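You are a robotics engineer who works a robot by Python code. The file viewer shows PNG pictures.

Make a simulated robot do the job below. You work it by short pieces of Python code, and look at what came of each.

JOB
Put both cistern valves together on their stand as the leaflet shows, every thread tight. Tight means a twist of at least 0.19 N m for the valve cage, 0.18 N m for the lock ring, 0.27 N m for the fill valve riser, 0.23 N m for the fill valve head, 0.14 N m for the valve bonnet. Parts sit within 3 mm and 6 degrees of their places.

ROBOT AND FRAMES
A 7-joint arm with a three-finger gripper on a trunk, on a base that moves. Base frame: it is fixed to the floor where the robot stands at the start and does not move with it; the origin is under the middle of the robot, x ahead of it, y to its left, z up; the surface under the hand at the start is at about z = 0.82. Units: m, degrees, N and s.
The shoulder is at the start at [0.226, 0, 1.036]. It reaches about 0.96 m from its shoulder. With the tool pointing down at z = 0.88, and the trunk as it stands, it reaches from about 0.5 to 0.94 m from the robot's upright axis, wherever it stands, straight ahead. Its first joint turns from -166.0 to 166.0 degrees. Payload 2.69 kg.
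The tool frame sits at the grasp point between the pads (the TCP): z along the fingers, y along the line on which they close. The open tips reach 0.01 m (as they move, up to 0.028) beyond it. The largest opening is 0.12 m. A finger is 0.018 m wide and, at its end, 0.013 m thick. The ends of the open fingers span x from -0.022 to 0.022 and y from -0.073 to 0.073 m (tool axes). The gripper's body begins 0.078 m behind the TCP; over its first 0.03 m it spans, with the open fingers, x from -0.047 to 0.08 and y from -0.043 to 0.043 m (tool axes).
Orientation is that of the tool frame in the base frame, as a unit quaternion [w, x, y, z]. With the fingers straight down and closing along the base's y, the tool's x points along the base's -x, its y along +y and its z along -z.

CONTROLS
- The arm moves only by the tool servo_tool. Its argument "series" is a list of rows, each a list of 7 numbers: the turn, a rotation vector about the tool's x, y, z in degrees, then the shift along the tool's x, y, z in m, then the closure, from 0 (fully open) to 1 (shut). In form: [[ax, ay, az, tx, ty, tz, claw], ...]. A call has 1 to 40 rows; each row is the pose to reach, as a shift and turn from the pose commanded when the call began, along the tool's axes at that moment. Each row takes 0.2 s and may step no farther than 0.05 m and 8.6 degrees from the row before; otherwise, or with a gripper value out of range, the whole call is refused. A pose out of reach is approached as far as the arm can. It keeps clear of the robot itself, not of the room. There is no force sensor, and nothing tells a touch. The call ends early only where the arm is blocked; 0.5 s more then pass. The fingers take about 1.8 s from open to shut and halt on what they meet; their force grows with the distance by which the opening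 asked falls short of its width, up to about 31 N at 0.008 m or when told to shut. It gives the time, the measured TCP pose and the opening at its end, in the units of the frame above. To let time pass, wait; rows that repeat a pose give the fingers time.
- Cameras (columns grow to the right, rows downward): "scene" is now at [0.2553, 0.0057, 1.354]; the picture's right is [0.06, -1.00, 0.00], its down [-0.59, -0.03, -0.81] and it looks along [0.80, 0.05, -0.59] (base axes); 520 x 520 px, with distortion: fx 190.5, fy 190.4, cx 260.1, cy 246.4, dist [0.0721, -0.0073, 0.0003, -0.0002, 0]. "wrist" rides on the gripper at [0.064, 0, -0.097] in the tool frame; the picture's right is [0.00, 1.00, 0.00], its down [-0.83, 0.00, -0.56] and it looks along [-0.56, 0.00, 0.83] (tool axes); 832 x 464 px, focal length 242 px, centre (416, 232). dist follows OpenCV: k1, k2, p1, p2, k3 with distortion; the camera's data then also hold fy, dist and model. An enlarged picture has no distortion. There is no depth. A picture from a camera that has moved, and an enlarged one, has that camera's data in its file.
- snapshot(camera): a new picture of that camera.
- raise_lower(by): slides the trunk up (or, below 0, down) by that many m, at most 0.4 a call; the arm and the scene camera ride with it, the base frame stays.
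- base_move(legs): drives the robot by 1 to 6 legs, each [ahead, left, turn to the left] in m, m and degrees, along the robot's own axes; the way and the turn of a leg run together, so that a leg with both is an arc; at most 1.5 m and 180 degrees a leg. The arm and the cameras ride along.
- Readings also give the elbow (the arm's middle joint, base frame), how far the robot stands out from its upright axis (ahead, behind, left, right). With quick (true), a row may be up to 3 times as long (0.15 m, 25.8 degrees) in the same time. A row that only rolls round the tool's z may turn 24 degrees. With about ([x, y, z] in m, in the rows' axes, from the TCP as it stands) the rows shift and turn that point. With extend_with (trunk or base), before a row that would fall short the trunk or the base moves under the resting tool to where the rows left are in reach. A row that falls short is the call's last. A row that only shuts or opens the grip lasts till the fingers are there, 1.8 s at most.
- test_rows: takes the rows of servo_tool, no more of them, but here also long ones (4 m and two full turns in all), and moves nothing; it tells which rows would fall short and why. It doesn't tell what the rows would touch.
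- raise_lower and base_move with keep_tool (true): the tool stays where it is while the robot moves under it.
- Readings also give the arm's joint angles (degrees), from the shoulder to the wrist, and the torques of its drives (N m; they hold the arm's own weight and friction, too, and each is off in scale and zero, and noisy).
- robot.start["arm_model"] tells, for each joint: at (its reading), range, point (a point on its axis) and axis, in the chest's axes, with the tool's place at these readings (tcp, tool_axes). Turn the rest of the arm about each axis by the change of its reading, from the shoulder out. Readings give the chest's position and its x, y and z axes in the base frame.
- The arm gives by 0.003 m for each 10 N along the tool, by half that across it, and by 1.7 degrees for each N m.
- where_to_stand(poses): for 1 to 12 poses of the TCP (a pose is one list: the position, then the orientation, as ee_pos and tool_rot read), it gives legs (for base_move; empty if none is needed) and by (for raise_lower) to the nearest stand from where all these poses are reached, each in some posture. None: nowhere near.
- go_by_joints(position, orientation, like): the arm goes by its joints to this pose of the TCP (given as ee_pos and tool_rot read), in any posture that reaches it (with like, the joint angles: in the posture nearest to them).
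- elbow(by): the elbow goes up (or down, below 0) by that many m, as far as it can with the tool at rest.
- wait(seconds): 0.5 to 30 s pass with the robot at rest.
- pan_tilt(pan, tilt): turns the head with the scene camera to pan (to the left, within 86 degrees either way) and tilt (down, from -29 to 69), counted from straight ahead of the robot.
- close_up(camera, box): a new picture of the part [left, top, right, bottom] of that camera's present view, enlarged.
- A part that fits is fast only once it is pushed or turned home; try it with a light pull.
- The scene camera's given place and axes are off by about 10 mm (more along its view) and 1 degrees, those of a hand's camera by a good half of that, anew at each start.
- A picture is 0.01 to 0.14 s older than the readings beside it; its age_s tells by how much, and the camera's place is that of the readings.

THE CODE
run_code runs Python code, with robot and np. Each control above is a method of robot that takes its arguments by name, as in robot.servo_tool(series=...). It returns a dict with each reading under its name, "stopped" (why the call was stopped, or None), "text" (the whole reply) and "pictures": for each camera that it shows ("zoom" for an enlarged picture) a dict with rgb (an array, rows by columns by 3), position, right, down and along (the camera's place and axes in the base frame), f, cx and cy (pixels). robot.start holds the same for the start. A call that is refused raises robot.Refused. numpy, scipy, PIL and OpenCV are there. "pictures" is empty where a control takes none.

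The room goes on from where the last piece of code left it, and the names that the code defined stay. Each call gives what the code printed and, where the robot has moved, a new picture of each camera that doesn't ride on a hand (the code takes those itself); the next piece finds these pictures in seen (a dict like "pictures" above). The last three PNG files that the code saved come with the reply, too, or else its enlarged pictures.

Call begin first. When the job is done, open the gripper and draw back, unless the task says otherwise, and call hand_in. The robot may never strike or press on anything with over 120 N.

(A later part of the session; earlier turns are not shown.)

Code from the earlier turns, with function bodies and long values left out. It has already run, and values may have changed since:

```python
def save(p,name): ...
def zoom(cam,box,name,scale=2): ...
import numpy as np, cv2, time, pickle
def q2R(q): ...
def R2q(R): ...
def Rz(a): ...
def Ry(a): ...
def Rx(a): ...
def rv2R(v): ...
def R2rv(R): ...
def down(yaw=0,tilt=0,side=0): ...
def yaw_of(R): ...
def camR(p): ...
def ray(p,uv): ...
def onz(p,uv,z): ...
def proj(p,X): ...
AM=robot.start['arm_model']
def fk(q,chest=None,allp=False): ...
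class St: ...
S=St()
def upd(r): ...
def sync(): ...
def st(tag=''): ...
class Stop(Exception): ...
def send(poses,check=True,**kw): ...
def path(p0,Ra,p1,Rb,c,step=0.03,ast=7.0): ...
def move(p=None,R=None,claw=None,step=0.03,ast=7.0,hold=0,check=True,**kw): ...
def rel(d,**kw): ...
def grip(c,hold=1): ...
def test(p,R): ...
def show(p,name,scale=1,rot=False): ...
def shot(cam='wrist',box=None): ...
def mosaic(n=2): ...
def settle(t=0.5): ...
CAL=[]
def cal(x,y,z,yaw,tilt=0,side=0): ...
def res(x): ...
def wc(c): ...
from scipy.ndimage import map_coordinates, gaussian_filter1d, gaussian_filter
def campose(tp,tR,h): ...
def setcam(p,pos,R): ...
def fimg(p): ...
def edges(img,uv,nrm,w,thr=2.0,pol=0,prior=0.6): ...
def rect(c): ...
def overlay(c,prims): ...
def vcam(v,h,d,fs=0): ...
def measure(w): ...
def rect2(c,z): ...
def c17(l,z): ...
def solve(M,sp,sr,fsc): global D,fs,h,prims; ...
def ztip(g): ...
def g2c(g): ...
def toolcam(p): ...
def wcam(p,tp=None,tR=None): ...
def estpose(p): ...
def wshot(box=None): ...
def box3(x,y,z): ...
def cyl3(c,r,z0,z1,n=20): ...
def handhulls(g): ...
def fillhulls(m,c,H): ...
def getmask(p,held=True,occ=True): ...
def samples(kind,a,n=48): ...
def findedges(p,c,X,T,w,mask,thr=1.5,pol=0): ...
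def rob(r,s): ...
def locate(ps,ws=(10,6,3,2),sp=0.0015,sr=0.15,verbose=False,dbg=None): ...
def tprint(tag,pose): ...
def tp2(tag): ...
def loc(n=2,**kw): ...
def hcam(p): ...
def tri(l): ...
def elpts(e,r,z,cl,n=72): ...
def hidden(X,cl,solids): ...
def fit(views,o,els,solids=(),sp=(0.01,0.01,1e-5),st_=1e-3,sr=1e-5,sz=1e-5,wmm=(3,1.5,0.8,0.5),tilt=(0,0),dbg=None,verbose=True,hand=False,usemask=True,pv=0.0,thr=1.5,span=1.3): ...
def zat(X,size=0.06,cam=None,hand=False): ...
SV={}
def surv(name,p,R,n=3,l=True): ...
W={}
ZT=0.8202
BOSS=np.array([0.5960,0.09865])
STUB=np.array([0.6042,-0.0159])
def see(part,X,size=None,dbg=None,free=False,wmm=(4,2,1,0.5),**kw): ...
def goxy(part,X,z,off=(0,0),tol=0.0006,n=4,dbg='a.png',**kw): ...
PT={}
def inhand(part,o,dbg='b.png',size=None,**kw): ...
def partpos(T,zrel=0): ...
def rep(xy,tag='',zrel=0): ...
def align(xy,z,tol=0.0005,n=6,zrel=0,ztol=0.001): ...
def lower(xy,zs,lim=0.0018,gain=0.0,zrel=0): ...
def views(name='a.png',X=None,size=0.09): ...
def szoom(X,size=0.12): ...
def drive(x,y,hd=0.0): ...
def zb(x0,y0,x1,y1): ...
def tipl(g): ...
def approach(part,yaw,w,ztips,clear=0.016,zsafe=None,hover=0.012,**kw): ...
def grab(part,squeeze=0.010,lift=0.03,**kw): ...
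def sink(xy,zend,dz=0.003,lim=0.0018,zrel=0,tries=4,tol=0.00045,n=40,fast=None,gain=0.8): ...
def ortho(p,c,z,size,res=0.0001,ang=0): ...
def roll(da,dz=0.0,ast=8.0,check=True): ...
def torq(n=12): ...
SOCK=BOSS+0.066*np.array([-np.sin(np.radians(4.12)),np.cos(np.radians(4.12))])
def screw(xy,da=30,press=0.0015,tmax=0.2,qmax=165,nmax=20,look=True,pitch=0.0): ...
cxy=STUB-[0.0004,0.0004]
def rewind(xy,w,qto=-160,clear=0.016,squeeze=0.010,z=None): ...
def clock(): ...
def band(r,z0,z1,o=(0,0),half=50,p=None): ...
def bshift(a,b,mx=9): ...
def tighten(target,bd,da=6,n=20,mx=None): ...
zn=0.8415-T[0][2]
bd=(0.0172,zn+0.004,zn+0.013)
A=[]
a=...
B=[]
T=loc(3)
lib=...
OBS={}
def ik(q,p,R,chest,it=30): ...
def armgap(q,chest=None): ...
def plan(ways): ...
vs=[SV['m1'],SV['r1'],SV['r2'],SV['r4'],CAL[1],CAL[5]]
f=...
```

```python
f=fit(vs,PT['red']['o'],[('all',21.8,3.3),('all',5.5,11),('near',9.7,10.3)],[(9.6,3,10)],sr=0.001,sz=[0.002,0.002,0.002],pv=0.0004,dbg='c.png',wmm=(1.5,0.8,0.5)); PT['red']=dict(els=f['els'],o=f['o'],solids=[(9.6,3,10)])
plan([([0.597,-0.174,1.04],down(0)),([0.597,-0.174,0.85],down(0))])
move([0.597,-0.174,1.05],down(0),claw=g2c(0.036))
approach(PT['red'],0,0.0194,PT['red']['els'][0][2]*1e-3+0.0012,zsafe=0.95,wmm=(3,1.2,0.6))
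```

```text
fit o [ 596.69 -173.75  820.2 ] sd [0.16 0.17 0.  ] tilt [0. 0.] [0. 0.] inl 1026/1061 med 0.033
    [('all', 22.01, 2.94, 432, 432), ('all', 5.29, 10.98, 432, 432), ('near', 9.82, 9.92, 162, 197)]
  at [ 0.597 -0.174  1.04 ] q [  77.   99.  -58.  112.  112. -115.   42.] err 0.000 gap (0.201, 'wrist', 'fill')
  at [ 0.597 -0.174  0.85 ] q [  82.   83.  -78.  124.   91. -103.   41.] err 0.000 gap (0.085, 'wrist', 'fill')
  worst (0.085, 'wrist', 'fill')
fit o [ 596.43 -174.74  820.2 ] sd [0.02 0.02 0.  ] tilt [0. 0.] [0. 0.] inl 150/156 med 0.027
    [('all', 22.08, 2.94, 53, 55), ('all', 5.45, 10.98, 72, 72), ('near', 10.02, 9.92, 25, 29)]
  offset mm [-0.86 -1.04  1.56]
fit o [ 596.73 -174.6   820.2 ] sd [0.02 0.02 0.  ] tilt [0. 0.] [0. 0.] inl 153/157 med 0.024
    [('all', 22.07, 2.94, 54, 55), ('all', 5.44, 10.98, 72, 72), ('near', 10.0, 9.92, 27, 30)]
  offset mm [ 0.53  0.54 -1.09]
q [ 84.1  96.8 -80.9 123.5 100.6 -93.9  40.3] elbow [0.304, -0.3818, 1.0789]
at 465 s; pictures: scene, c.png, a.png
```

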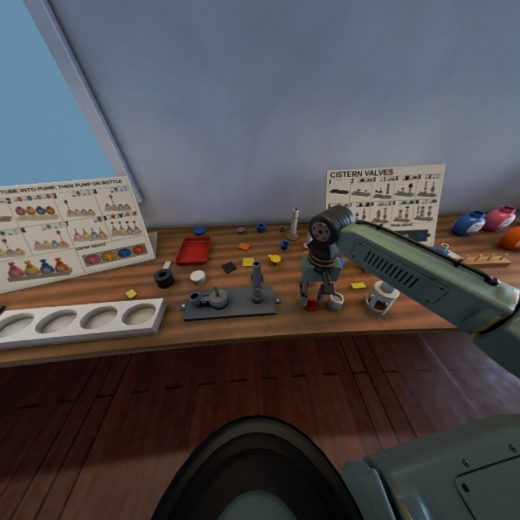

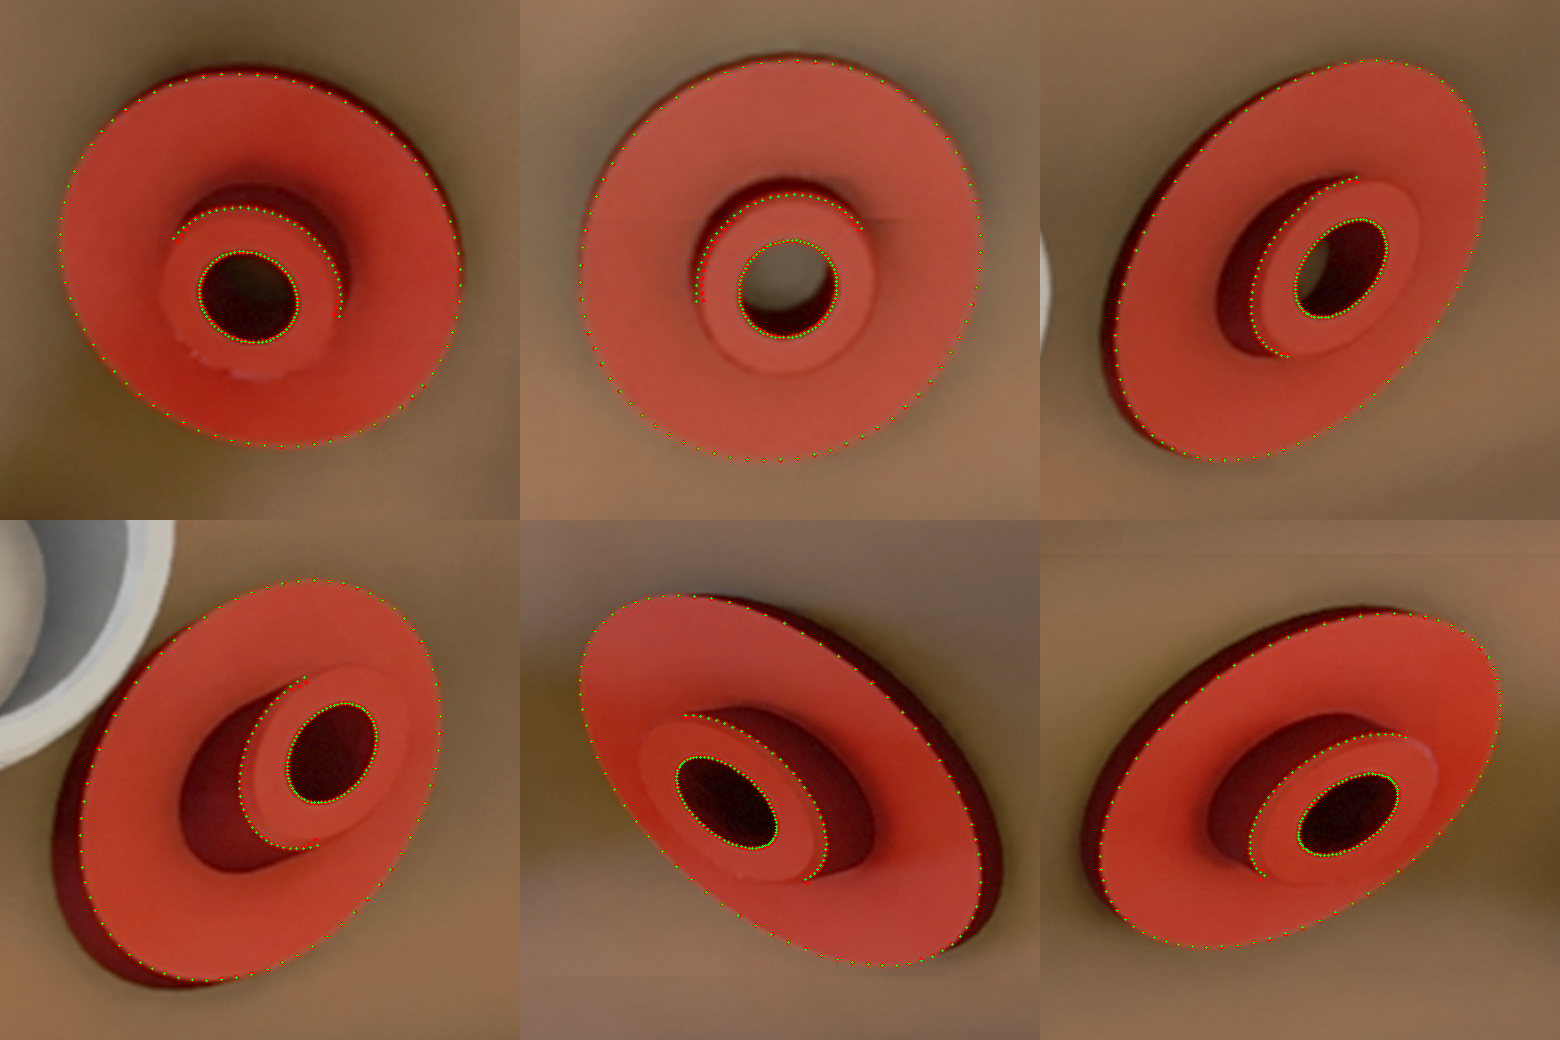

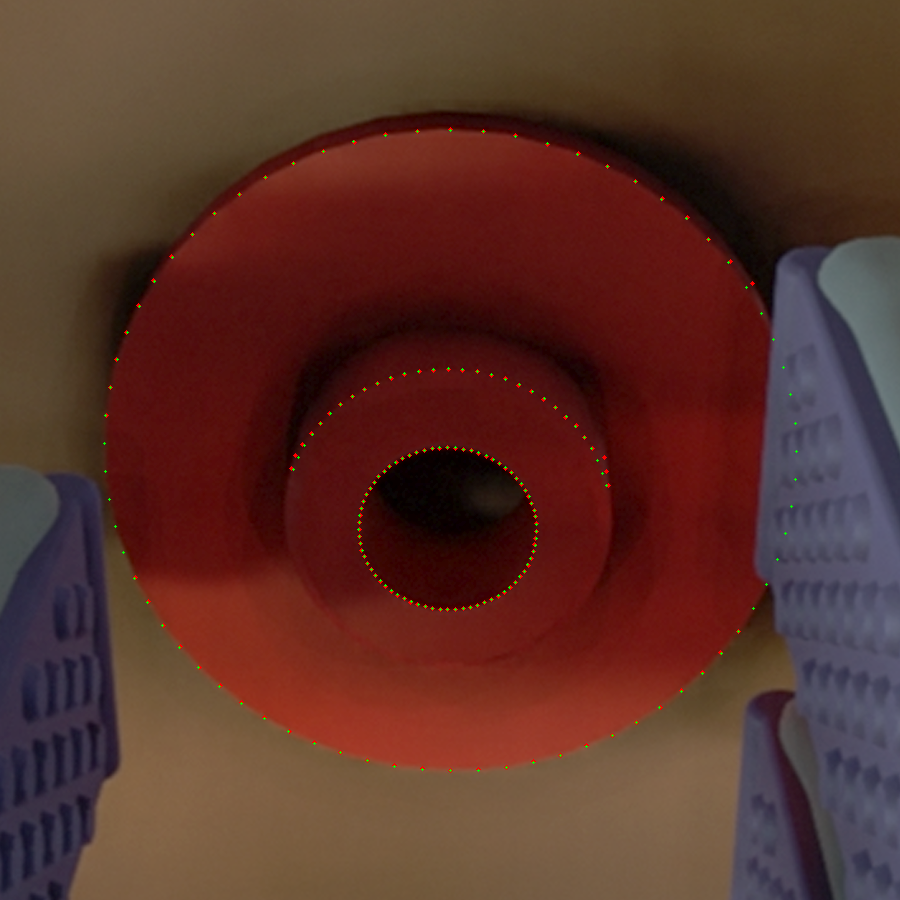

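```python
PT['red']['els']=[('all',22.02,2.94),('all',5.42,10.98),('near',9.95,9.92)]; PT['red']['zg']+=0.0005
f=grab(PT['red'],wmm=(2,1,0.5))
S.occ=[cyl3(BOSS,0.029,0.834,0.865),cyl3(BOSS,0.006,0.86,0.913),cyl3(SOCK,0.016,0.84,0.871),cyl3(STUB,0.018,0.834,0.902),cyl3(STUB,0.012,0.9,0.988)]
move([0.597,-0.174,1.05]); move([BOSS[0],BOSS[1],1.05],down(4)); move([BOSS[0],BOSS[1],0.96],step=0.02); st(); print(armgap(S.q))
f=inhand(PT['red'],S.ho); align(BOSS,0.916,tol=0.0006); views('c.png',X=np.r_[BOSS,0.912],size=0.08)
```

```text
fit o [ 596.31 -173.94  820.2 ] sd [0.02 0.02 0.  ] tilt [0. 0.] [0. 0.] inl 145/146 med 0.022
    [('all', 21.98, 2.94, 44, 44), ('all', 5.43, 10.98, 72, 72), ('near', 9.95, 9.92, 29, 30)]
  offset mm [-0.9   0.25 -1.99]
fit o [ 597.1  -173.98  820.2 ] sd [0.02 0.02 0.  ] tilt [0. 0.] [0. 0.] inl 139/144 med 0.026
    [('all', 22.11, 2.94, 41, 42), ('all', 5.46, 10.98, 72, 72), ('near', 9.99, 9.92, 26, 30)]
  offset mm [1.09 0.21 0.11]
fit o [ 596.07 -174.41  820.2 ] sd [0.02 0.02 0.  ] tilt [0. 0.] [0. 0.] inl 144/145 med 0.021
    [('all', 21.96, 2.94, 43, 43), ('all', 5.42, 10.98, 72, 72), ('near', 9.94, 9.92, 29, 30)]
  offset mm [-0.39  0.14 -0.06]
gap 0.0188
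 t=469 p [ 0.5968 -0.1734  0.8831] yaw 0.0 err mm [ 0.8  0.9 -0. ] deg [-0.11  0.23 -0.  ] gap 0.0188 q [ 84.   97.5 -79.4 123.  102.  -94.8  40.1] stop None
fit o [ -0.19   0.41 -32.81] sd [0.15 0.1  0.25] tilt [ 0.55 -0.06] [0.49 0.2 ] inl 95/99 med 0.075
    [('all', 22.02, 2.94, 22, 25), ('all', 5.42, 10.98, 59, 59), ('near', 9.95, 9.92, 14, 15)]
 t=475 p [0.5951 0.0991 0.959 ] yaw 3.8 err mm [-0.9  0.4 -1. ] deg [ 0.01 -0.23 -0.22] gap 0.0188 q [ 45.8 109.4 -74.  120.2 114.5 -93.3  74.1] stop None
(0.111, 'wrist', 'fill')
fit o [ -0.11   0.54 -32.89] sd [0.11 0.09 0.18] tilt [ 0.83 -0.16] [0.45 0.19] inl 102/104 med 0.061
    [('all', 22.02, 2.94, 27, 27), ('all', 5.42, 10.98, 71, 72), ('near', 9.95, 9.92, 4, 5)]
align part off mm [0.29 0.67] z 926.38 lean [-0.25 -0.96] | true-cmd [ 0.4  0.1 -0.7] tau [13.63  9.04 -3.91  0.04] gap 0.0188 inl 102/104 [0.15 0.34 0.14]
align part off mm [1.39 0.7 ] z 916.68 lean [-0.22 -0.89] | true-cmd [ 1.8  0.8 -0. ] tau [13.58  9.25 -4.21  0.03] gap 0.0188 inl 105/107 [0.15 0.32 0.13]
align part off mm [-0.85 -0.25] z 915.85 lean [-0.31 -0.93] | true-cmd [ 0.9  0.5 -0.2] tau [13.32  8.81 -4.5   0.  ] gap 0.0188 inl 103/104 [0.14 0.32 0.13]
align part off mm [ 0.17 -0.25] z 915.98 lean [-0.25 -0.95] | true-cmd [ 1.2  0.3 -0.1] tau [13.93  8.66 -4.25 -0.04] gap 0.0188 inl 106/106 [0.14 0.32 0.13]
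at 477 s; pictures: scene, a.png, b.png, c.png
```

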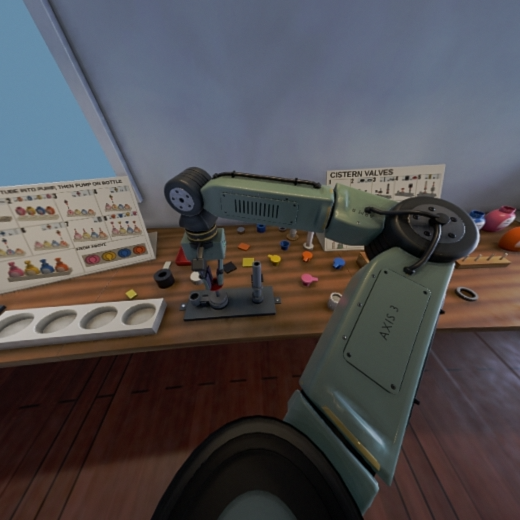

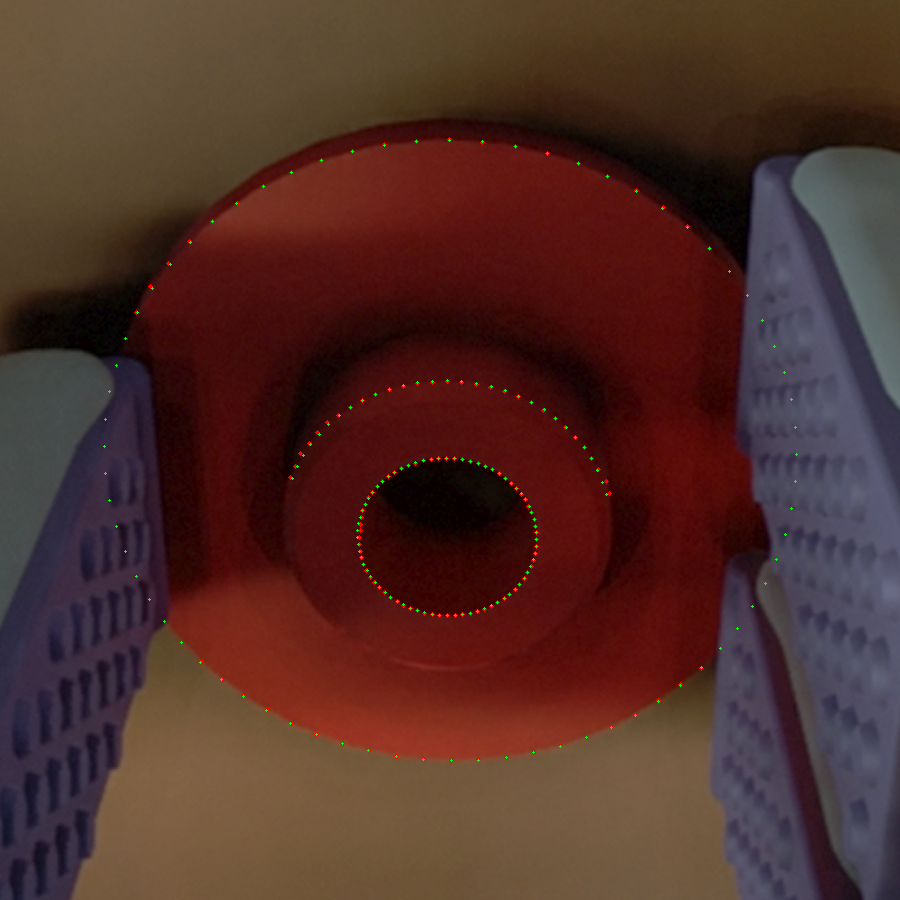

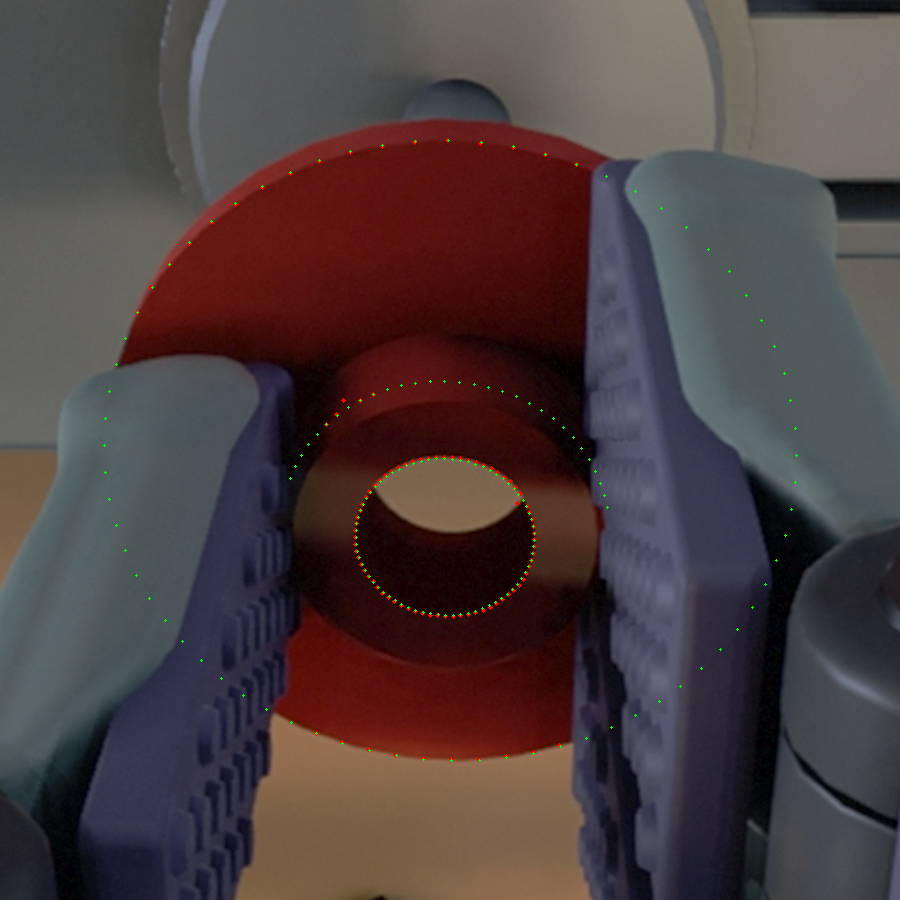

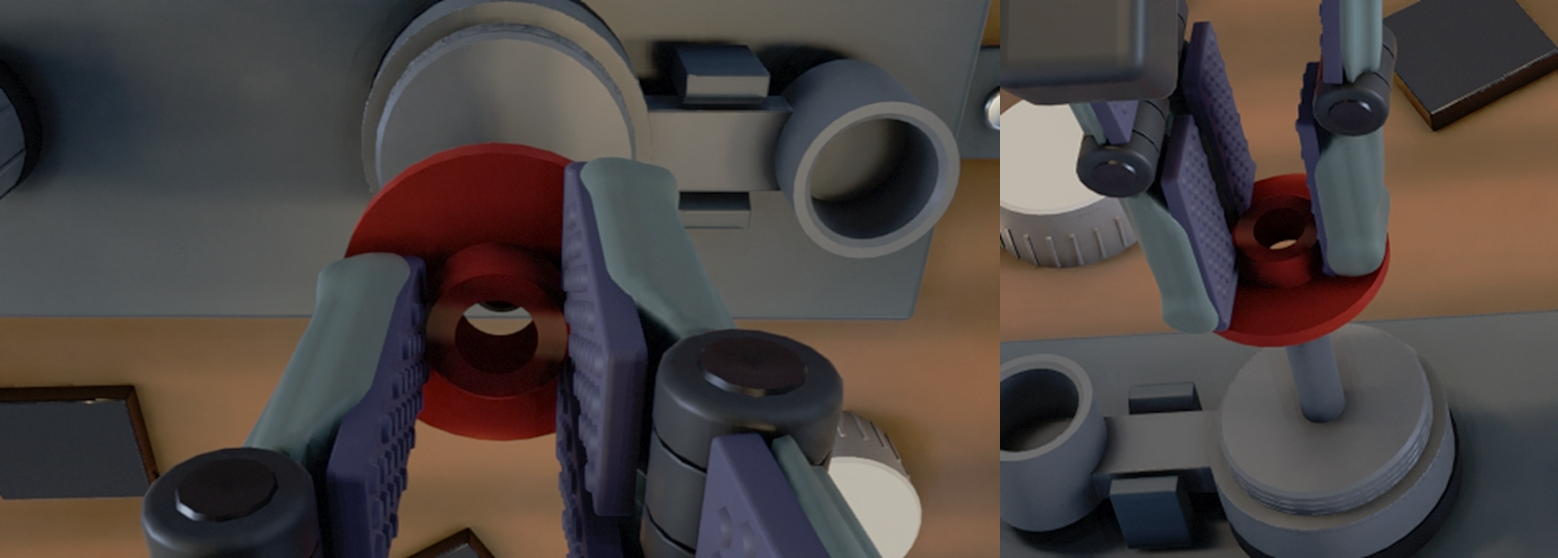

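```python
ok=sink(BOSS,0.8640,dz=0.002,fast=(0.905,0.006),tol=0.0004); views('c.png',X=np.r_[BOSS,0.875],size=0.09)
```

```text
to 914.0 part off mm [ 0.32 -0.21] z 913.50 lean [-0.23 -0.91] | true-cmd [ 1.4  0.4 -0.5] tau [12.99  8.63 -3.94  0.04] gap 0.0188 inl 105/105 [0.14 0.31 0.13]
to 912.0 part off mm [ 0.08 -0.16] z 911.23 lean [-0.22 -0.89] | true-cmd [ 1.2  0.5 -0.8] tau [13.6   8.26 -4.8   0.04] gap 0.0188 inl 104/105 [0.14 0.31 0.13]
to 910.0 part off mm [ 0.08 -0.2 ] z 909.39 lean [-0.24 -0.93] | true-cmd [ 1.1  0.4 -0.7] tau [13.2   7.96 -3.5  -0.12] gap 0.0188 inl 105/105 [0.13 0.31 0.13]
to 908.0 part off mm [ 0.1  -0.18] z 906.74 lean [-0.25 -0.93] | true-cmd [ 1.2  0.4 -1.3] tau [13.44  8.21 -4.46  0.01] gap 0.0188 inl 104/104 [0.14 0.3  0.13]
to 906.0 part off mm [ 0.33 -0.44] z 905.08 lean [-0.3  -1.04] | true-cmd [ 1.4  0.1 -1. ] tau [13.57  7.65 -3.56 -0.02] gap 0.0188 inl 104/104 [0.13 0.3  0.12]
to 904.0 part off mm [ 0.14 -0.25] z 903.53 lean [-0.43 -1.  ] | true-cmd [ 1.1 -0.  -0.5] tau [12.91  7.1  -2.54  0.05] gap 0.0188 inl 104/104 [0.13 0.3  0.12]
to 898.0 part off mm [ 0.41 -0.38] z 896.68 lean [-0.22 -0.91] | true-cmd [ 1.5 -0.1 -1.4] tau [13.14  8.24 -4.15 -0.03] gap 0.0188 inl 99/99 [0.14 0.29 0.12]
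to 892.0 part off mm [ 0.2  -0.04] z 891.93 lean [-0.38 -0.98] | true-cmd [ 1.5  0.2 -0.1] tau [12.87  7.39 -2.81  0.02] gap 0.0188 inl 100/100 [0.14 0.27 0.12]
to 886.0 part off mm [0.14 0.03] z 886.09 lean [-0.42 -0.95] | true-cmd [1.4 0.3 0. ] tau [12.91  6.87 -1.93  0.06] gap 0.0188 inl 100/100 [0.13 0.26 0.12]
to 880.0 part off mm [0.2  0.03] z 879.00 lean [-0.23 -0.91] | true-cmd [ 1.6  0.3 -1.1] tau [13.75  8.39 -2.33  0.01] gap 0.0188 inl 98/99 [0.13 0.25 0.11]
to 874.0 part off mm [0.24 0.13] z 873.98 lean [-0.44 -0.87] | true-cmd [ 1.5  0.4 -0.1] tau [12.7   7.06 -2.2  -0.02] gap 0.0188 inl 98/99 [0.12 0.24 0.11]
to 868.0 part off mm [ 0.2  -0.01] z 868.60 lean [-0.4  -0.96] | true-cmd [1.5 0.2 0.6] tau [12.26  6.82 -2.09 -0.03] gap 0.0188 inl 89/91 [0.13 0.24 0.11]
to 864.0 part off mm [0.16 0.13] z 864.73 lean [-0.45 -0.94] | true-cmd [1.4 0.4 0.7] tau [13.17  6.38 -2.53 -0.07] gap 0.0188 inl 84/85 [0.14 0.24 0.11]
at 485 s; pictures: scene, c.png
```

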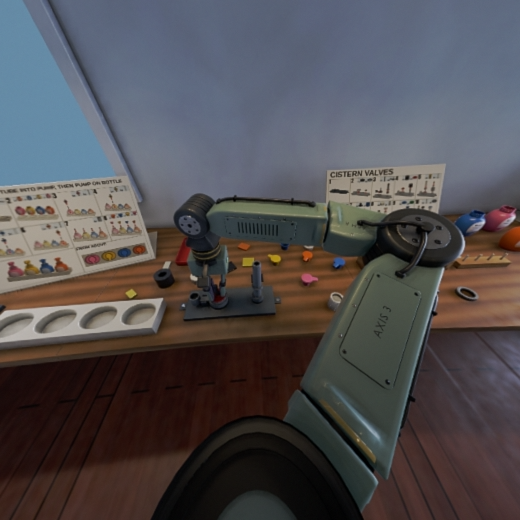

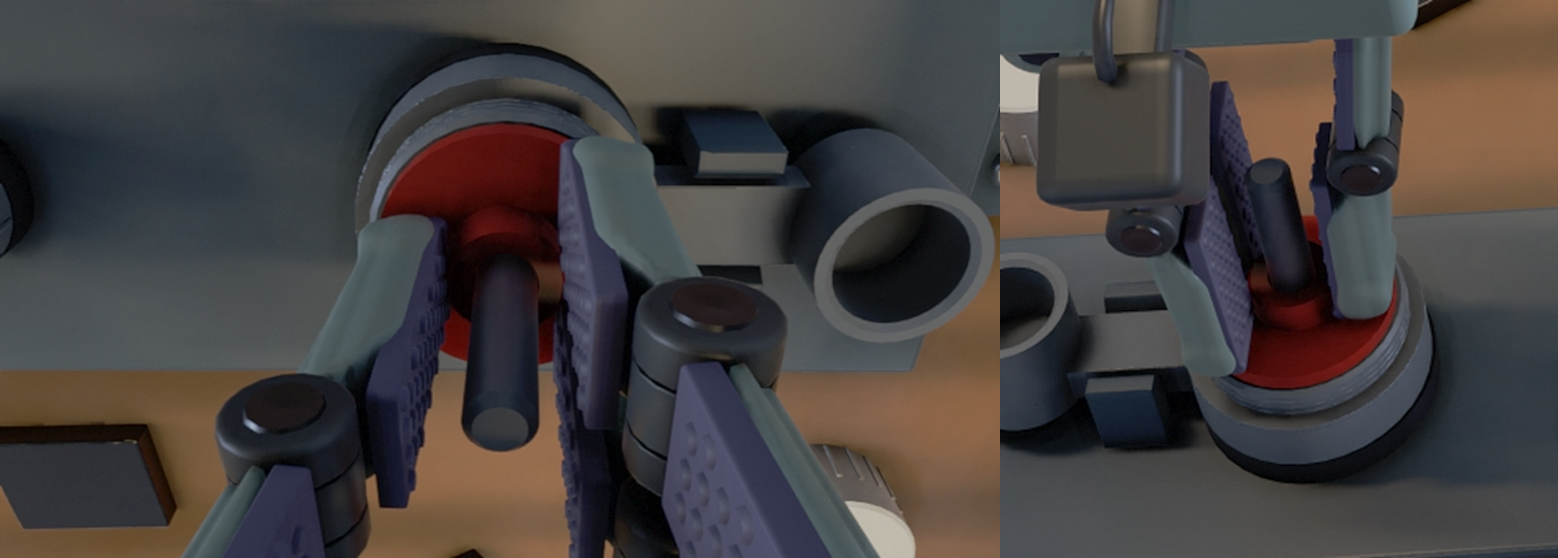

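```python
lib=r'''
def home(xy,push=0.005,pull=0.0025,dz=0.0018,n=12,e0=0.0):
    "push the held part down till the arm lags by push, then pull lightly; tells whether it is fast"
    for i in range(n):
        lag=S.T[0][2]-S.cp[2]-e0
        if lag>push-0.0005: break
        rel([0,0,-min(dz,push-lag)],step=0.002); rep(xy,'push')
    z=S.T[0][2]; fast=None
    if pull:
        move([S.cp[0],S.cp[1],z-e0+pull],step=0.002); rep(xy,'pull'); fast=S.T[0][2]-z<0.0009; print('FAST' if fast else 'loose')
    move([S.cp[0],S.cp[1],z-e0-(0 if fast else 0.0007)],step=0.002); rep(xy,'rest')
    return fast
'''
open('lib18.py','w').write(lib); exec(lib)
home(BOSS,e0=-0.0005)
grip(g2c(0.034)); S.held=[]; rel([0,0,0.065],step=0.012); T=loc(3)
f=fit([S.m],np.r_[BOSS,0.864],PT['red']['els'],[(9.6,3,10),(5,0,48)],sp=(0.001,0.001,0.002),dbg='a.png',wmm=(1.5,0.8,0.5))
```

```text
push part off mm [0.1  0.13] z 864.58 lean [-0.44 -0.83] | true-cmd [1.4 0.4 2.3] tau [12.33  5.59 -1.14  0.02] gap 0.0188 inl 84/85 [0.14 0.24 0.11]
push part off mm [0.09 0.09] z 864.45 lean [-0.45 -0.83] | true-cmd [1.4 0.4 4. ] tau [11.71  3.38 -0.21  0.04] gap 0.0188 inl 84/85 [0.14 0.24 0.11]
push part off mm [0.13 0.08] z 864.27 lean [-0.46 -0.85] | true-cmd [1.4 0.4 4.3] tau [12.22  3.77 -1.03 -0.08] gap 0.0188 inl 84/85 [0.15 0.24 0.11]
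pull part off mm [0.97 0.05] z 867.25 lean [-0.2  -0.84] | true-cmd [ 2.4  0.3 -0. ] tau [14.23  7.96 -3.52 -0.01] gap 0.0188 inl 87/88 [0.14 0.24 0.11]
loose
rest part off mm [0.53 0.03] z 864.27 lean [-0.39 -0.8 ] | true-cmd [1.8 0.3 0.2] tau [13.1   7.35 -2.27  0.03] gap 0.0188 inl 84/85 [0.14 0.24 0.11]
fit o [596.23  98.98 864.25] sd [0.05 0.02 0.17] tilt [0. 0.] [0. 0.] inl 122/138 med 0.063
    [('all', 22.02, 2.94, 54, 62), ('all', 5.42, 10.98, 38, 46), ('near', 9.95, 9.92, 30, 30)]
at 491 s; pictures: scene, a.png
```

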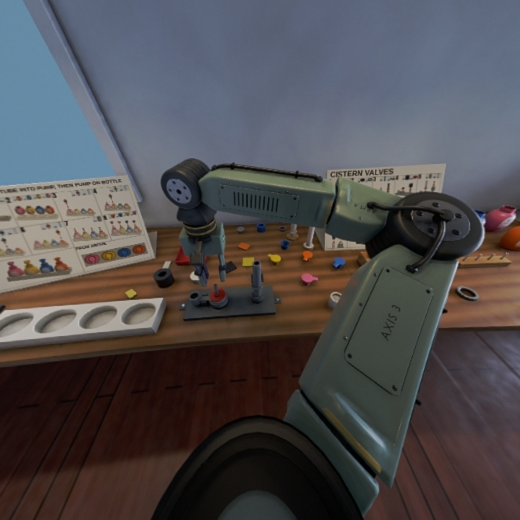

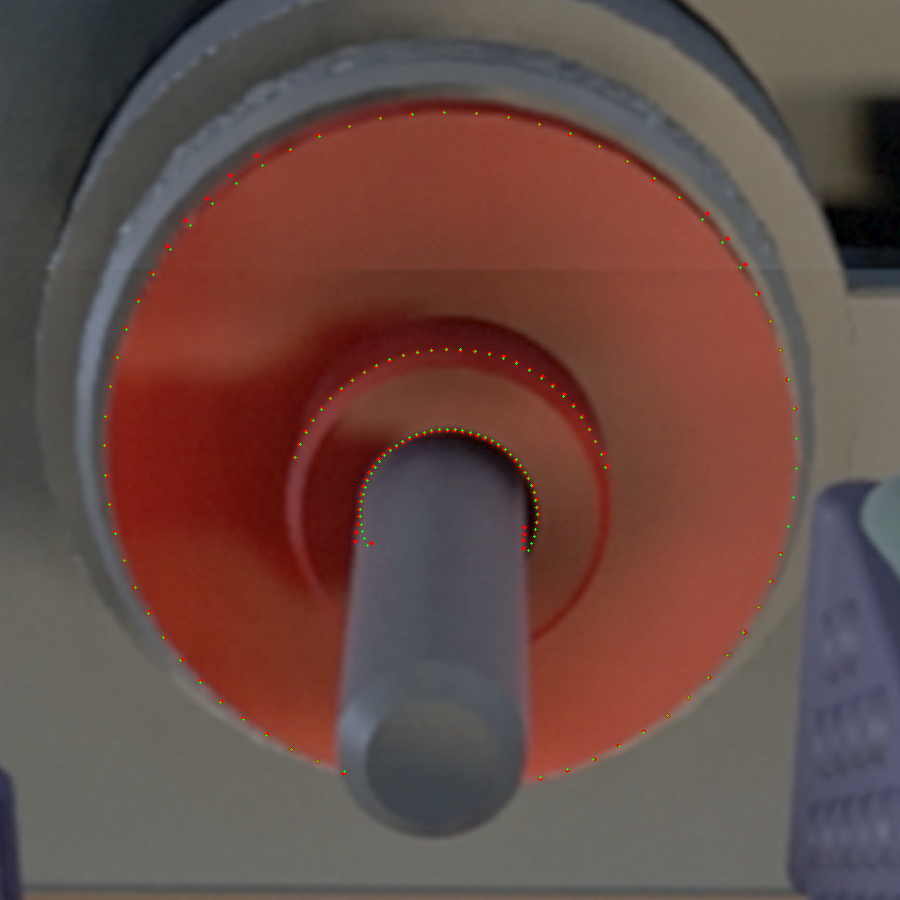

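```python
move([0.60,0.10,1.05],down(0),claw=g2c(0.07))
drive(0.0,0.20,0)
plan([([0.682,0.293,1.0],down(0)),([0.682,0.293,0.856],down(0))])
PT['float']['els']=[('far',25.75,41.85),('all',11.55,40.4),('near',25.72,0),('cyl',25.7,5,38)]
approach(PT['float'],0,0.0514,0.008,zsafe=0.98); print(armgap(S.q))
f=grab(PT['float']); print(armgap(S.q))
```

```text
base [-0.0023, 0.2029, -0.3] stop None tcp [0.5977 0.3266 1.0511] yaw -0.2 [0.645, 0.306, 0.306, 0.306]
  at [0.682 0.293 1.   ] q [ 43. 110. -75. 102. 113. -99.  63.] err 0.000 gap (0.121, 'upper', 'fill')
  at [0.682 0.293 0.856] q [ 44. 100. -88. 110. 100. -88.  66.] err 0.000 gap (0.05, 'fore', 'fill')
  worst (0.05, 'fore', 'fill')
fit o [682.04 293.07 820.2 ] sd [0.02 0.01 0.  ] tilt [0. 0.] [0. 0.] inl 161/165 med 0.019
    [('far', 25.98, 41.85, 44, 44), ('all', 11.8, 40.4, 65, 65), ('near', 25.97, 0.0, 23, 24), ('cyl', 26.01, 5.0, 29, 32)]
  offset mm [0.41 0.12 1.02]
q [ 43.8 102.8 -83.8 108.6 104.  -91.6  65.6] elbow [0.5013, -0.02, 1.1131]
(0.074, 'fore', 'fill')
fit o [680.29 292.7  820.2 ] sd [0.03 0.02 0.  ] tilt [0. 0.] [0. 0.] inl 143/160 med 0.019
    [('far', 25.56, 41.85, 37, 37), ('all', 11.62, 40.4, 53, 69), ('near', 25.44, 0.0, 21, 22), ('cyl', 25.65, 5.0, 32, 32)]
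  offset mm [-1.64  0.24 -0.88]
fit o [680.75 292.96 820.2 ] sd [0.04 0.02 0.  ] tilt [0. 0.] [0. 0.] inl 133/154 med 0.031
    [('far', 25.52, 41.85, 39, 39), ('all', 11.62, 40.4, 44, 64), ('near', 25.34, 0.0, 19, 19), ('cyl', 25.6, 5.0, 31, 32)]
  offset mm [ 0.25 -0.48 -0.31]
gap 0.0511
 t=502 p [0.6814 0.2924 0.8857] yaw -0.2 err mm [ 1.2 -0.5 -0.3] deg [-0.11 -0.11 -0.23] gap 0.0511 q [ 43.7 102.  -84.7 109.1 103.  -91.   65.8] stop None
fit o [  0.8    0.26 -36.71] sd [0.05 0.04 0.07] tilt [-0.12 -1.21] [0.09 0.1 ] inl 86/127 med 0.070
    [('far', 25.75, 41.85, 26, 26), ('all', 11.55, 40.4, 26, 67), ('near', 25.72, 0.0, 24, 24), ('cyl', 25.7, 5.0, 10, 10)]
(0.066, 'fore', 'fill')
at 502 s; pictures: scene, a.png, b.png
```

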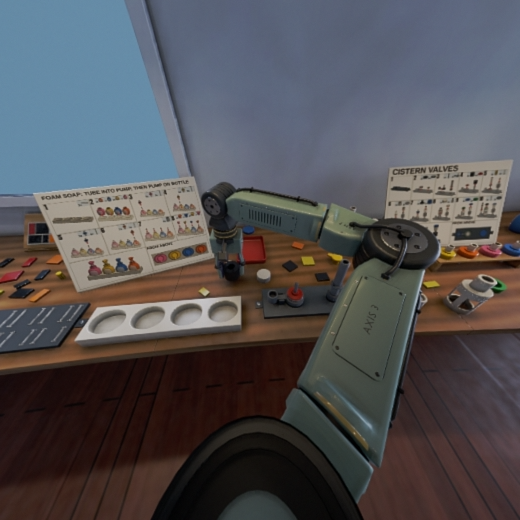

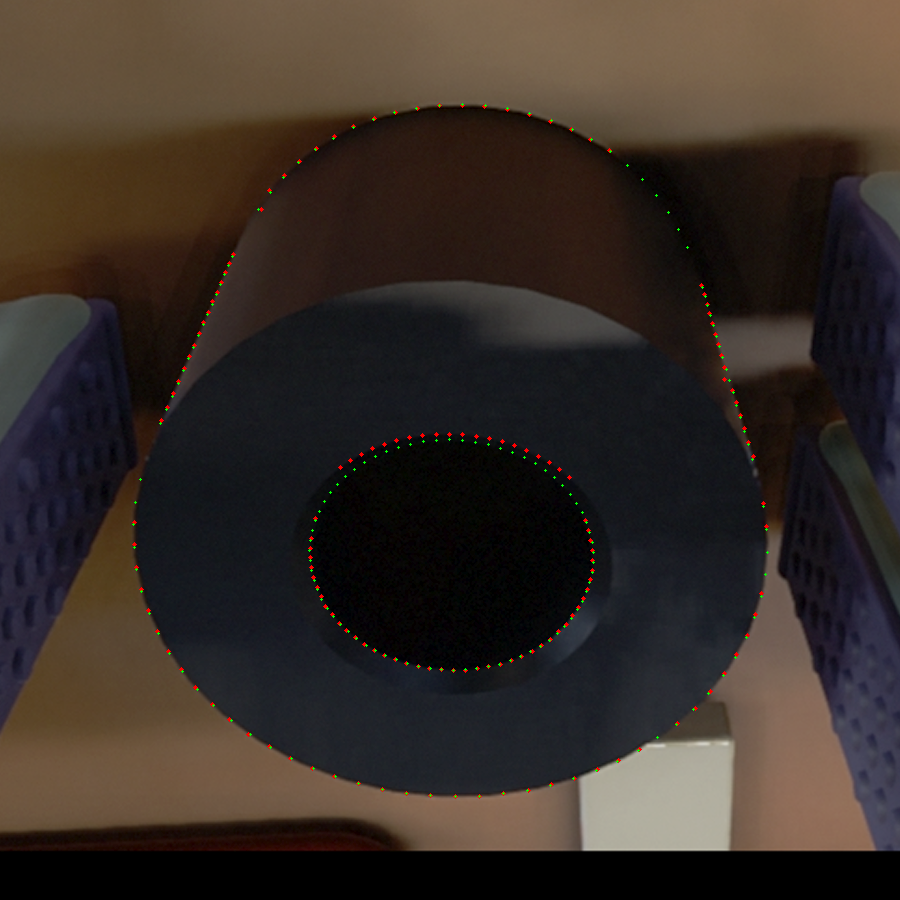

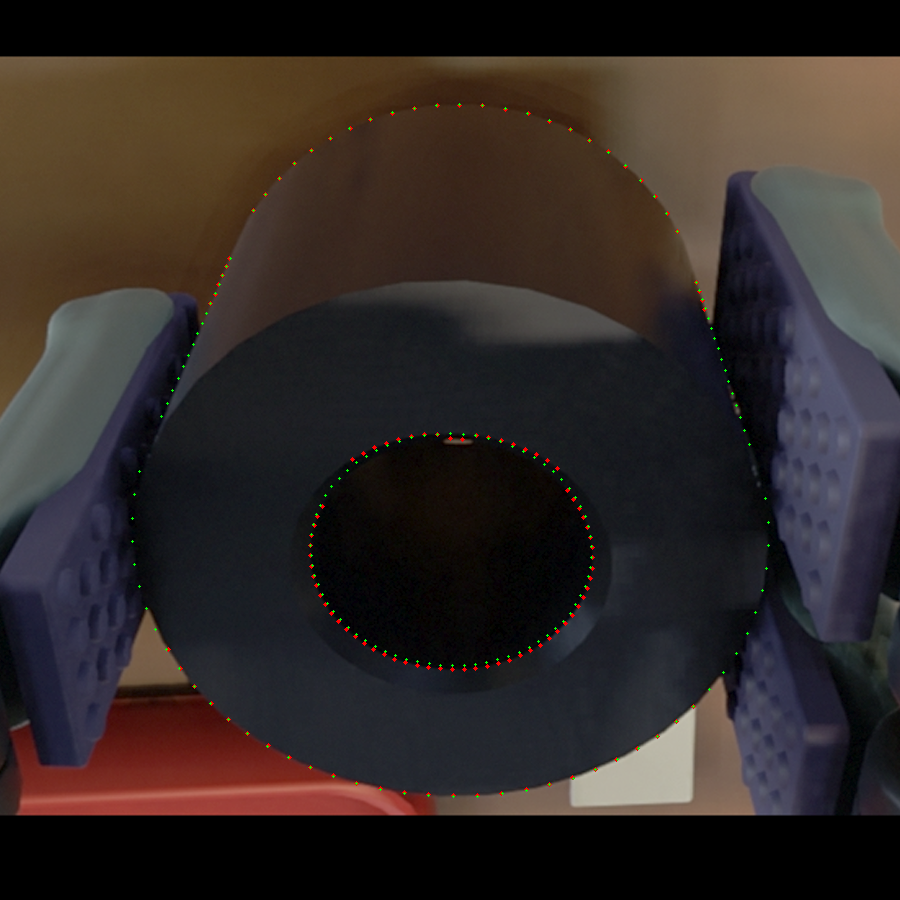

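```python
f=inhand(PT['float'],[0,0,-0.0365],st_=0.2,sr=[1e-5,0.0003,1e-5,1e-5],sz=[1e-5,0.001,1e-5,1e-5])
move([0.682,0.293,1.06]); move([STUB[0],STUB[1],1.06],down(4)); st()
align(STUB,0.992,tol=0.0006); views('c.png',X=np.r_[STUB,0.99],size=0.1)
```

```text
fit o [  0.8    0.25 -37.03] sd [0.05 0.04 0.08] tilt [-0.09 -0.4 ] [0.09 0.18] inl 103/127 med 0.048
    [('far', 25.75, 41.85, 26, 26), ('all', 11.93, 40.13, 44, 68), ('near', 25.72, 0.0, 24, 24), ('cyl', 25.7, 5.0, 9, 9)]
 t=506 p [ 0.6028 -0.0192  1.0572] yaw 3.7 err mm [-1.4 -3.3 -2.8] deg [ 0.12 -0.23 -0.33] gap 0.0511 q [  85.5  110.3  -66.1  101.6  115.9 -107.5   20.4] stop None
align part off mm [-0.56 -2.69] z 1020.12 lean [-0.4  -0.01] | true-cmd [-1.3 -3.  -2.8] tau [16.36  9.02 -3.71  0.07] gap 0.0511 inl 95/98 [0.32 0.54 0.34]
align part off mm [0.22 2.92] z 994.10 lean [-0.38  0.03] | true-cmd [-1.1 -0.1 -0.7] tau [15.06  8.65 -3.95 -0.05] gap 0.0511 inl 96/97 [0.27 0.5  0.31]
align part off mm [0.12 0.43] z 992.06 lean [-0.4   0.02] | true-cmd [-1.   0.3 -0.7] tau [16.07  8.93 -3.67 -0.04] gap 0.0511 inl 95/96 [0.27 0.49 0.32]
at 508 s; pictures: scene, b.png, c.png
```

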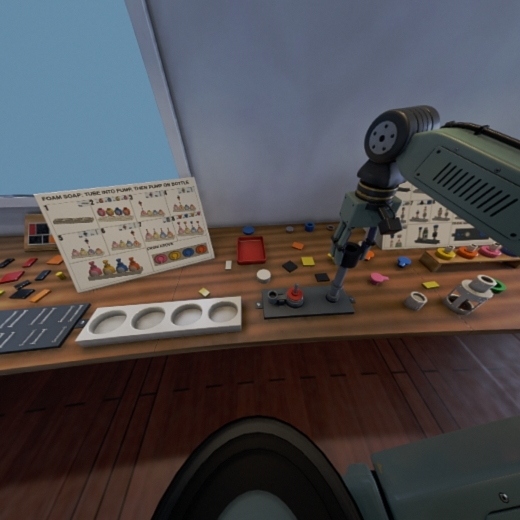

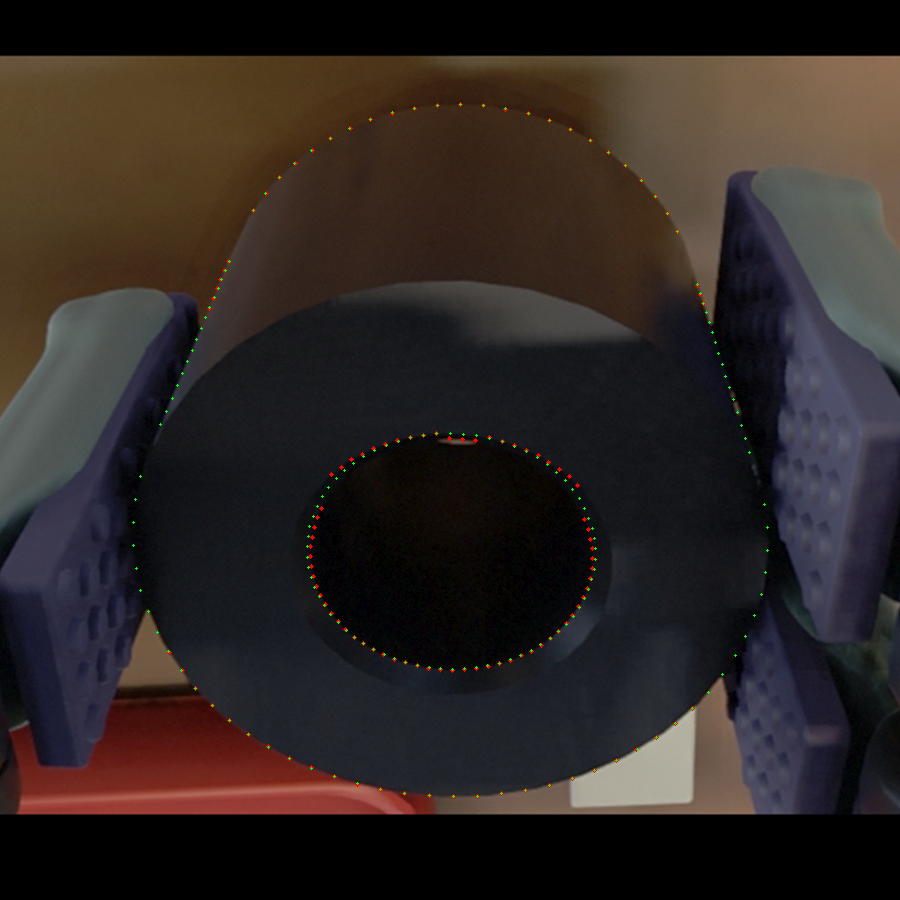

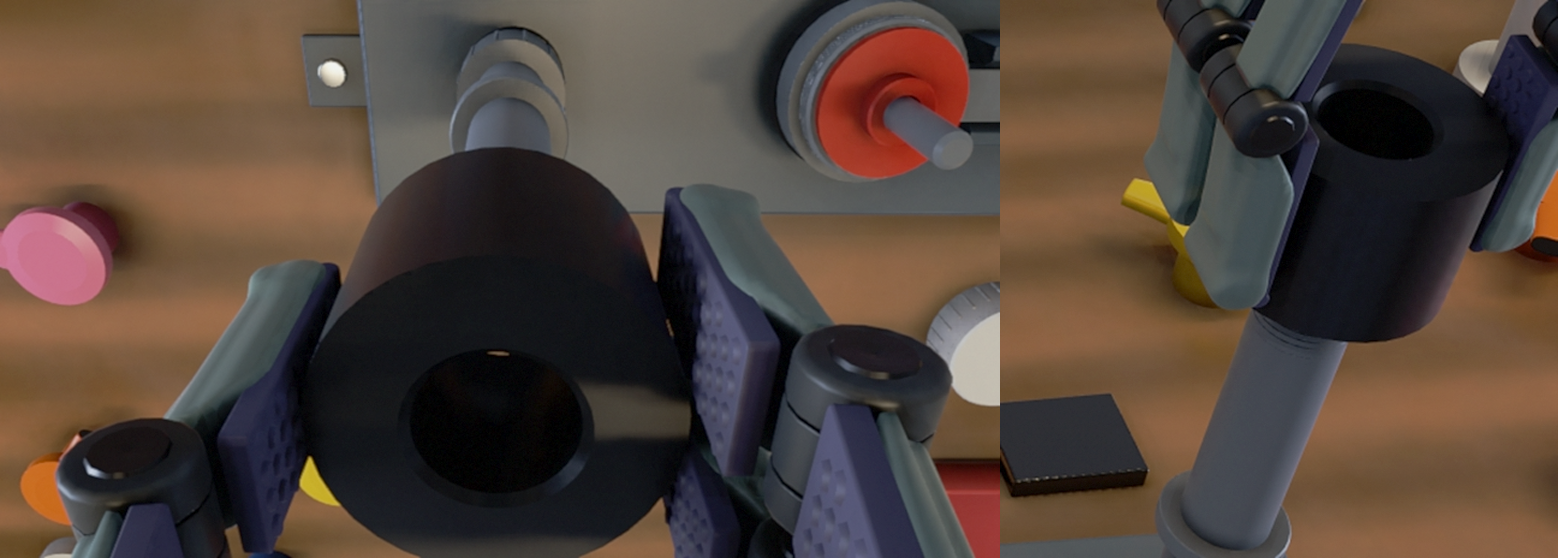

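```python
ok=sink(STUB,0.9012,dz=0.003,fast=(0.977,0.010))
if ok:
    home(STUB,push=0.004,e0=-0.0005); views('c.png',X=np.r_[STUB,0.92],size=0.12)
```

```text
to 989.1 part off mm [0.17 0.1 ] z 988.36 lean [-0.4   0.07] | true-cmd [-0.9  0.  -1.4] tau [14.74  8.54 -4.05 -0.01] gap 0.0511 inl 95/95 [0.26 0.48 0.32]
to 986.1 part off mm [ 0.08 -0.04] z 984.98 lean [-0.42  0.01] | true-cmd [-1.  -0.1 -1.8] tau [15.01  8.61 -3.59  0.04] gap 0.0511 inl 93/95 [0.26 0.48 0.32]
to 983.1 part off mm [ 0.18 -0.1 ] z 982.89 lean [-0.41 -0.03] | true-cmd [-0.9 -0.2 -0.9] tau [15.43  8.98 -3.29  0.  ] gap 0.0511 inl 95/95 [0.25 0.47 0.32]
to 980.1 part off mm [0.21 0.05] z 979.86 lean [-0.37  0.  ] | true-cmd [-0.9 -0.  -0.9] tau [15.16  8.54 -3.65 -0.02] gap 0.0511 inl 93/93 [0.25 0.47 0.32]
to 977.1 part off mm [ 0.11 -0.43] z 976.63 lean [-0.4  -0.02] | true-cmd [-1.  -0.5 -1.1] tau [15.06  8.6  -4.09  0.05] gap 0.0511 inl 93/93 [0.24 0.46 0.32]
to 974.1 part off mm [0.21 0.5 ] z 973.49 lean [-0.38 -0.03] | true-cmd [-0.9  0.4 -1.3] tau [14.61  8.67 -3.04  0.  ] gap 0.0511 inl 94/94 [0.24 0.45 0.32]
to 964.1 part off mm [0.51 0.29] z 963.70 lean [-0.29  0.01] | true-cmd [-0.5  0.6 -1. ] tau [14.92  9.06 -3.48 -0.04] gap 0.0511 inl 93/93 [0.23 0.43 0.31]
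to 954.1 part off mm [0.6  0.03] z 952.69 lean [-0.39 -0.02] | true-cmd [-0.1  0.3 -2.1] tau [14.9   8.32 -2.96  0.02] gap 0.0511 inl 92/92 [0.23 0.39 0.3 ]
to 944.1 part off mm [-0.27 -0.67] z 943.07 lean [-0.37 -0.05] | true-cmd [-0.5 -0.4 -1.7] tau [14.28  9.29 -3.15 -0.04] gap 0.0511 inl 101/101 [0.22 0.34 0.27]
to 934.1 part off mm [-0.16  0.21] z 933.05 lean [-0.36 -0.04] | true-cmd [-0.4 -0.1 -1.7] tau [14.73  8.76 -3.46 -0.01] gap 0.0511 inl 107/107 [0.19 0.3  0.25]
to 924.1 part off mm [-0.72  0.61] z 923.62 lean [-0.4  -0.07] | true-cmd [-0.9  0.3 -1.1] tau [15.19  9.13 -2.67 -0.06] gap 0.0511 inl 101/101 [0.18 0.29 0.25]
to 914.1 part off mm [ 0.17 -0.6 ] z 913.44 lean [-0.39 -0.06] | true-cmd [-0.6 -0.4 -1.3] tau [15.18  8.86 -2.7   0.  ] gap 0.0511 inl 93/93 [0.18 0.28 0.26]
to 904.1 part off mm [0.64 0.11] z 904.66 lean [-0.26 -0.05] | true-cmd [-0.1 -0.1 -0.1] tau [14.77  8.84 -3.13  0.03] gap 0.0511 inl 90/90 [0.21 0.26 0.25]
to 901.2 part off mm [0.39 0.44] z 901.87 lean [-0.36  0.02] | true-cmd [ 0.1  0.2 -0. ] tau [13.9   7.91 -2.03  0.  ] gap 0.0511 inl 83/83 [0.21 0.27 0.26]
push part off mm [0.48 0.45] z 901.84 lean [-0.42 -0.02] | true-cmd [0.2 0.2 1.8] tau [13.83  6.07 -2.33 -0.07] gap 0.0511 inl 82/82 [0.24 0.27 0.26]
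push part off mm [0.38 0.46] z 901.86 lean [-0.45 -0.03] | true-cmd [0.1 0.2 3.5] tau [13.51  5.49 -1.21 -0.08] gap 0.0511 inl 85/85 [0.19 0.27 0.26]
pull part off mm [0.3  0.51] z 902.85 lean [-0.38 -0.06] | true-cmd [ 0.   0.3 -2. ] tau [16.12  9.   -3.4  -0.03] gap 0.0511 inl 89/89 [0.18 0.26 0.25]
loose
rest part off mm [-0.74  0.57] z 901.86 lean [-0.42 -0.03] | true-cmd [-1.   0.3  0.2] tau [14.82  7.73 -2.74 -0.02] gap 0.0511 inl 85/85 [0.21 0.26 0.26]
at 522 s; pictures: scene, c.png
```

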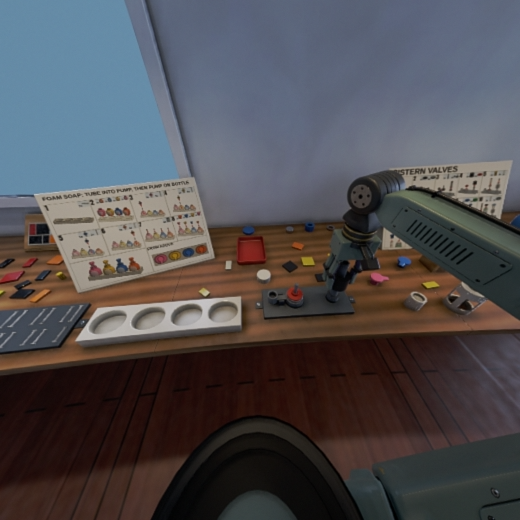

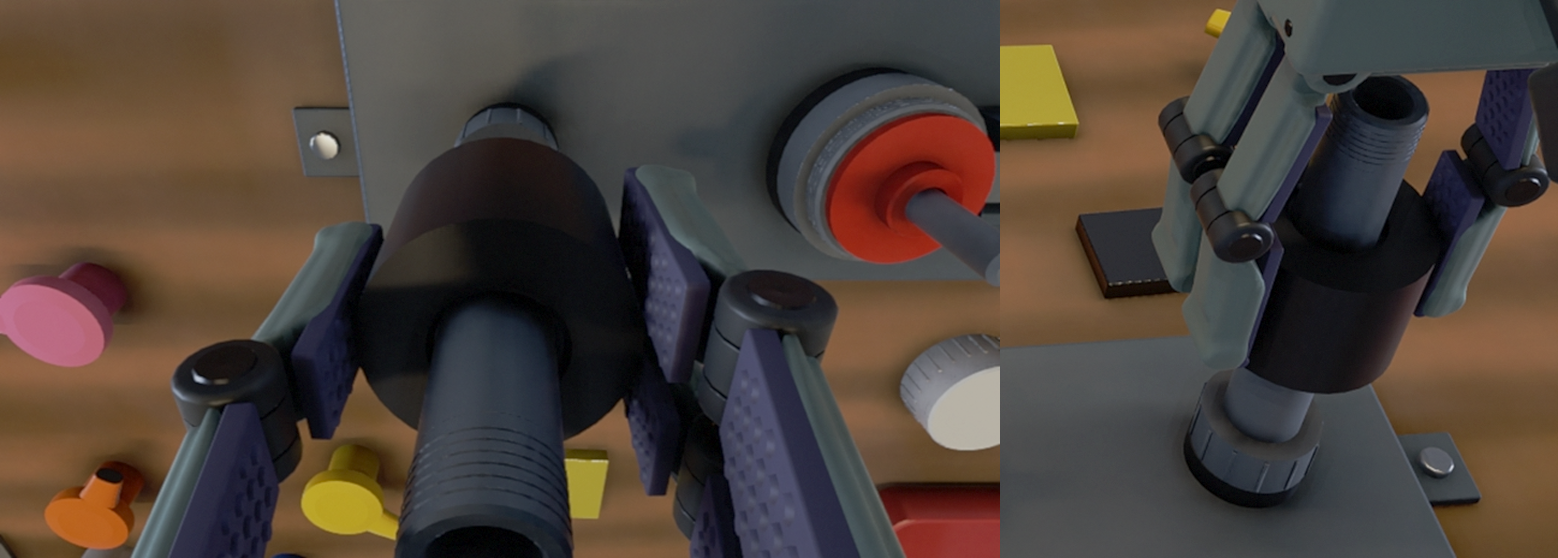

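```python
grip(g2c(0.068)); S.held=[]; move([STUB[0],STUB[1],1.05],step=0.015)
S.occ.append(cyl3(STUB,0.027,0.90,0.944))
move([0.57,0.2,1.06],down(0),claw=0)
drive(-0.06,0.85,4.5)
p=shot('scene'); show(p,'a.png',2)
m=estpose(mosaic(3)); SV['l1']=m; show(m,'b.png',0.7)
```

```text
base [-0.093, 0.8324, 5.5] stop None tcp [0.475  0.8931 1.0618] yaw 6.2 [0.62, 0.306, 0.306, 0.354]
at 532 s; pictures: scene, a.png, b.png
```

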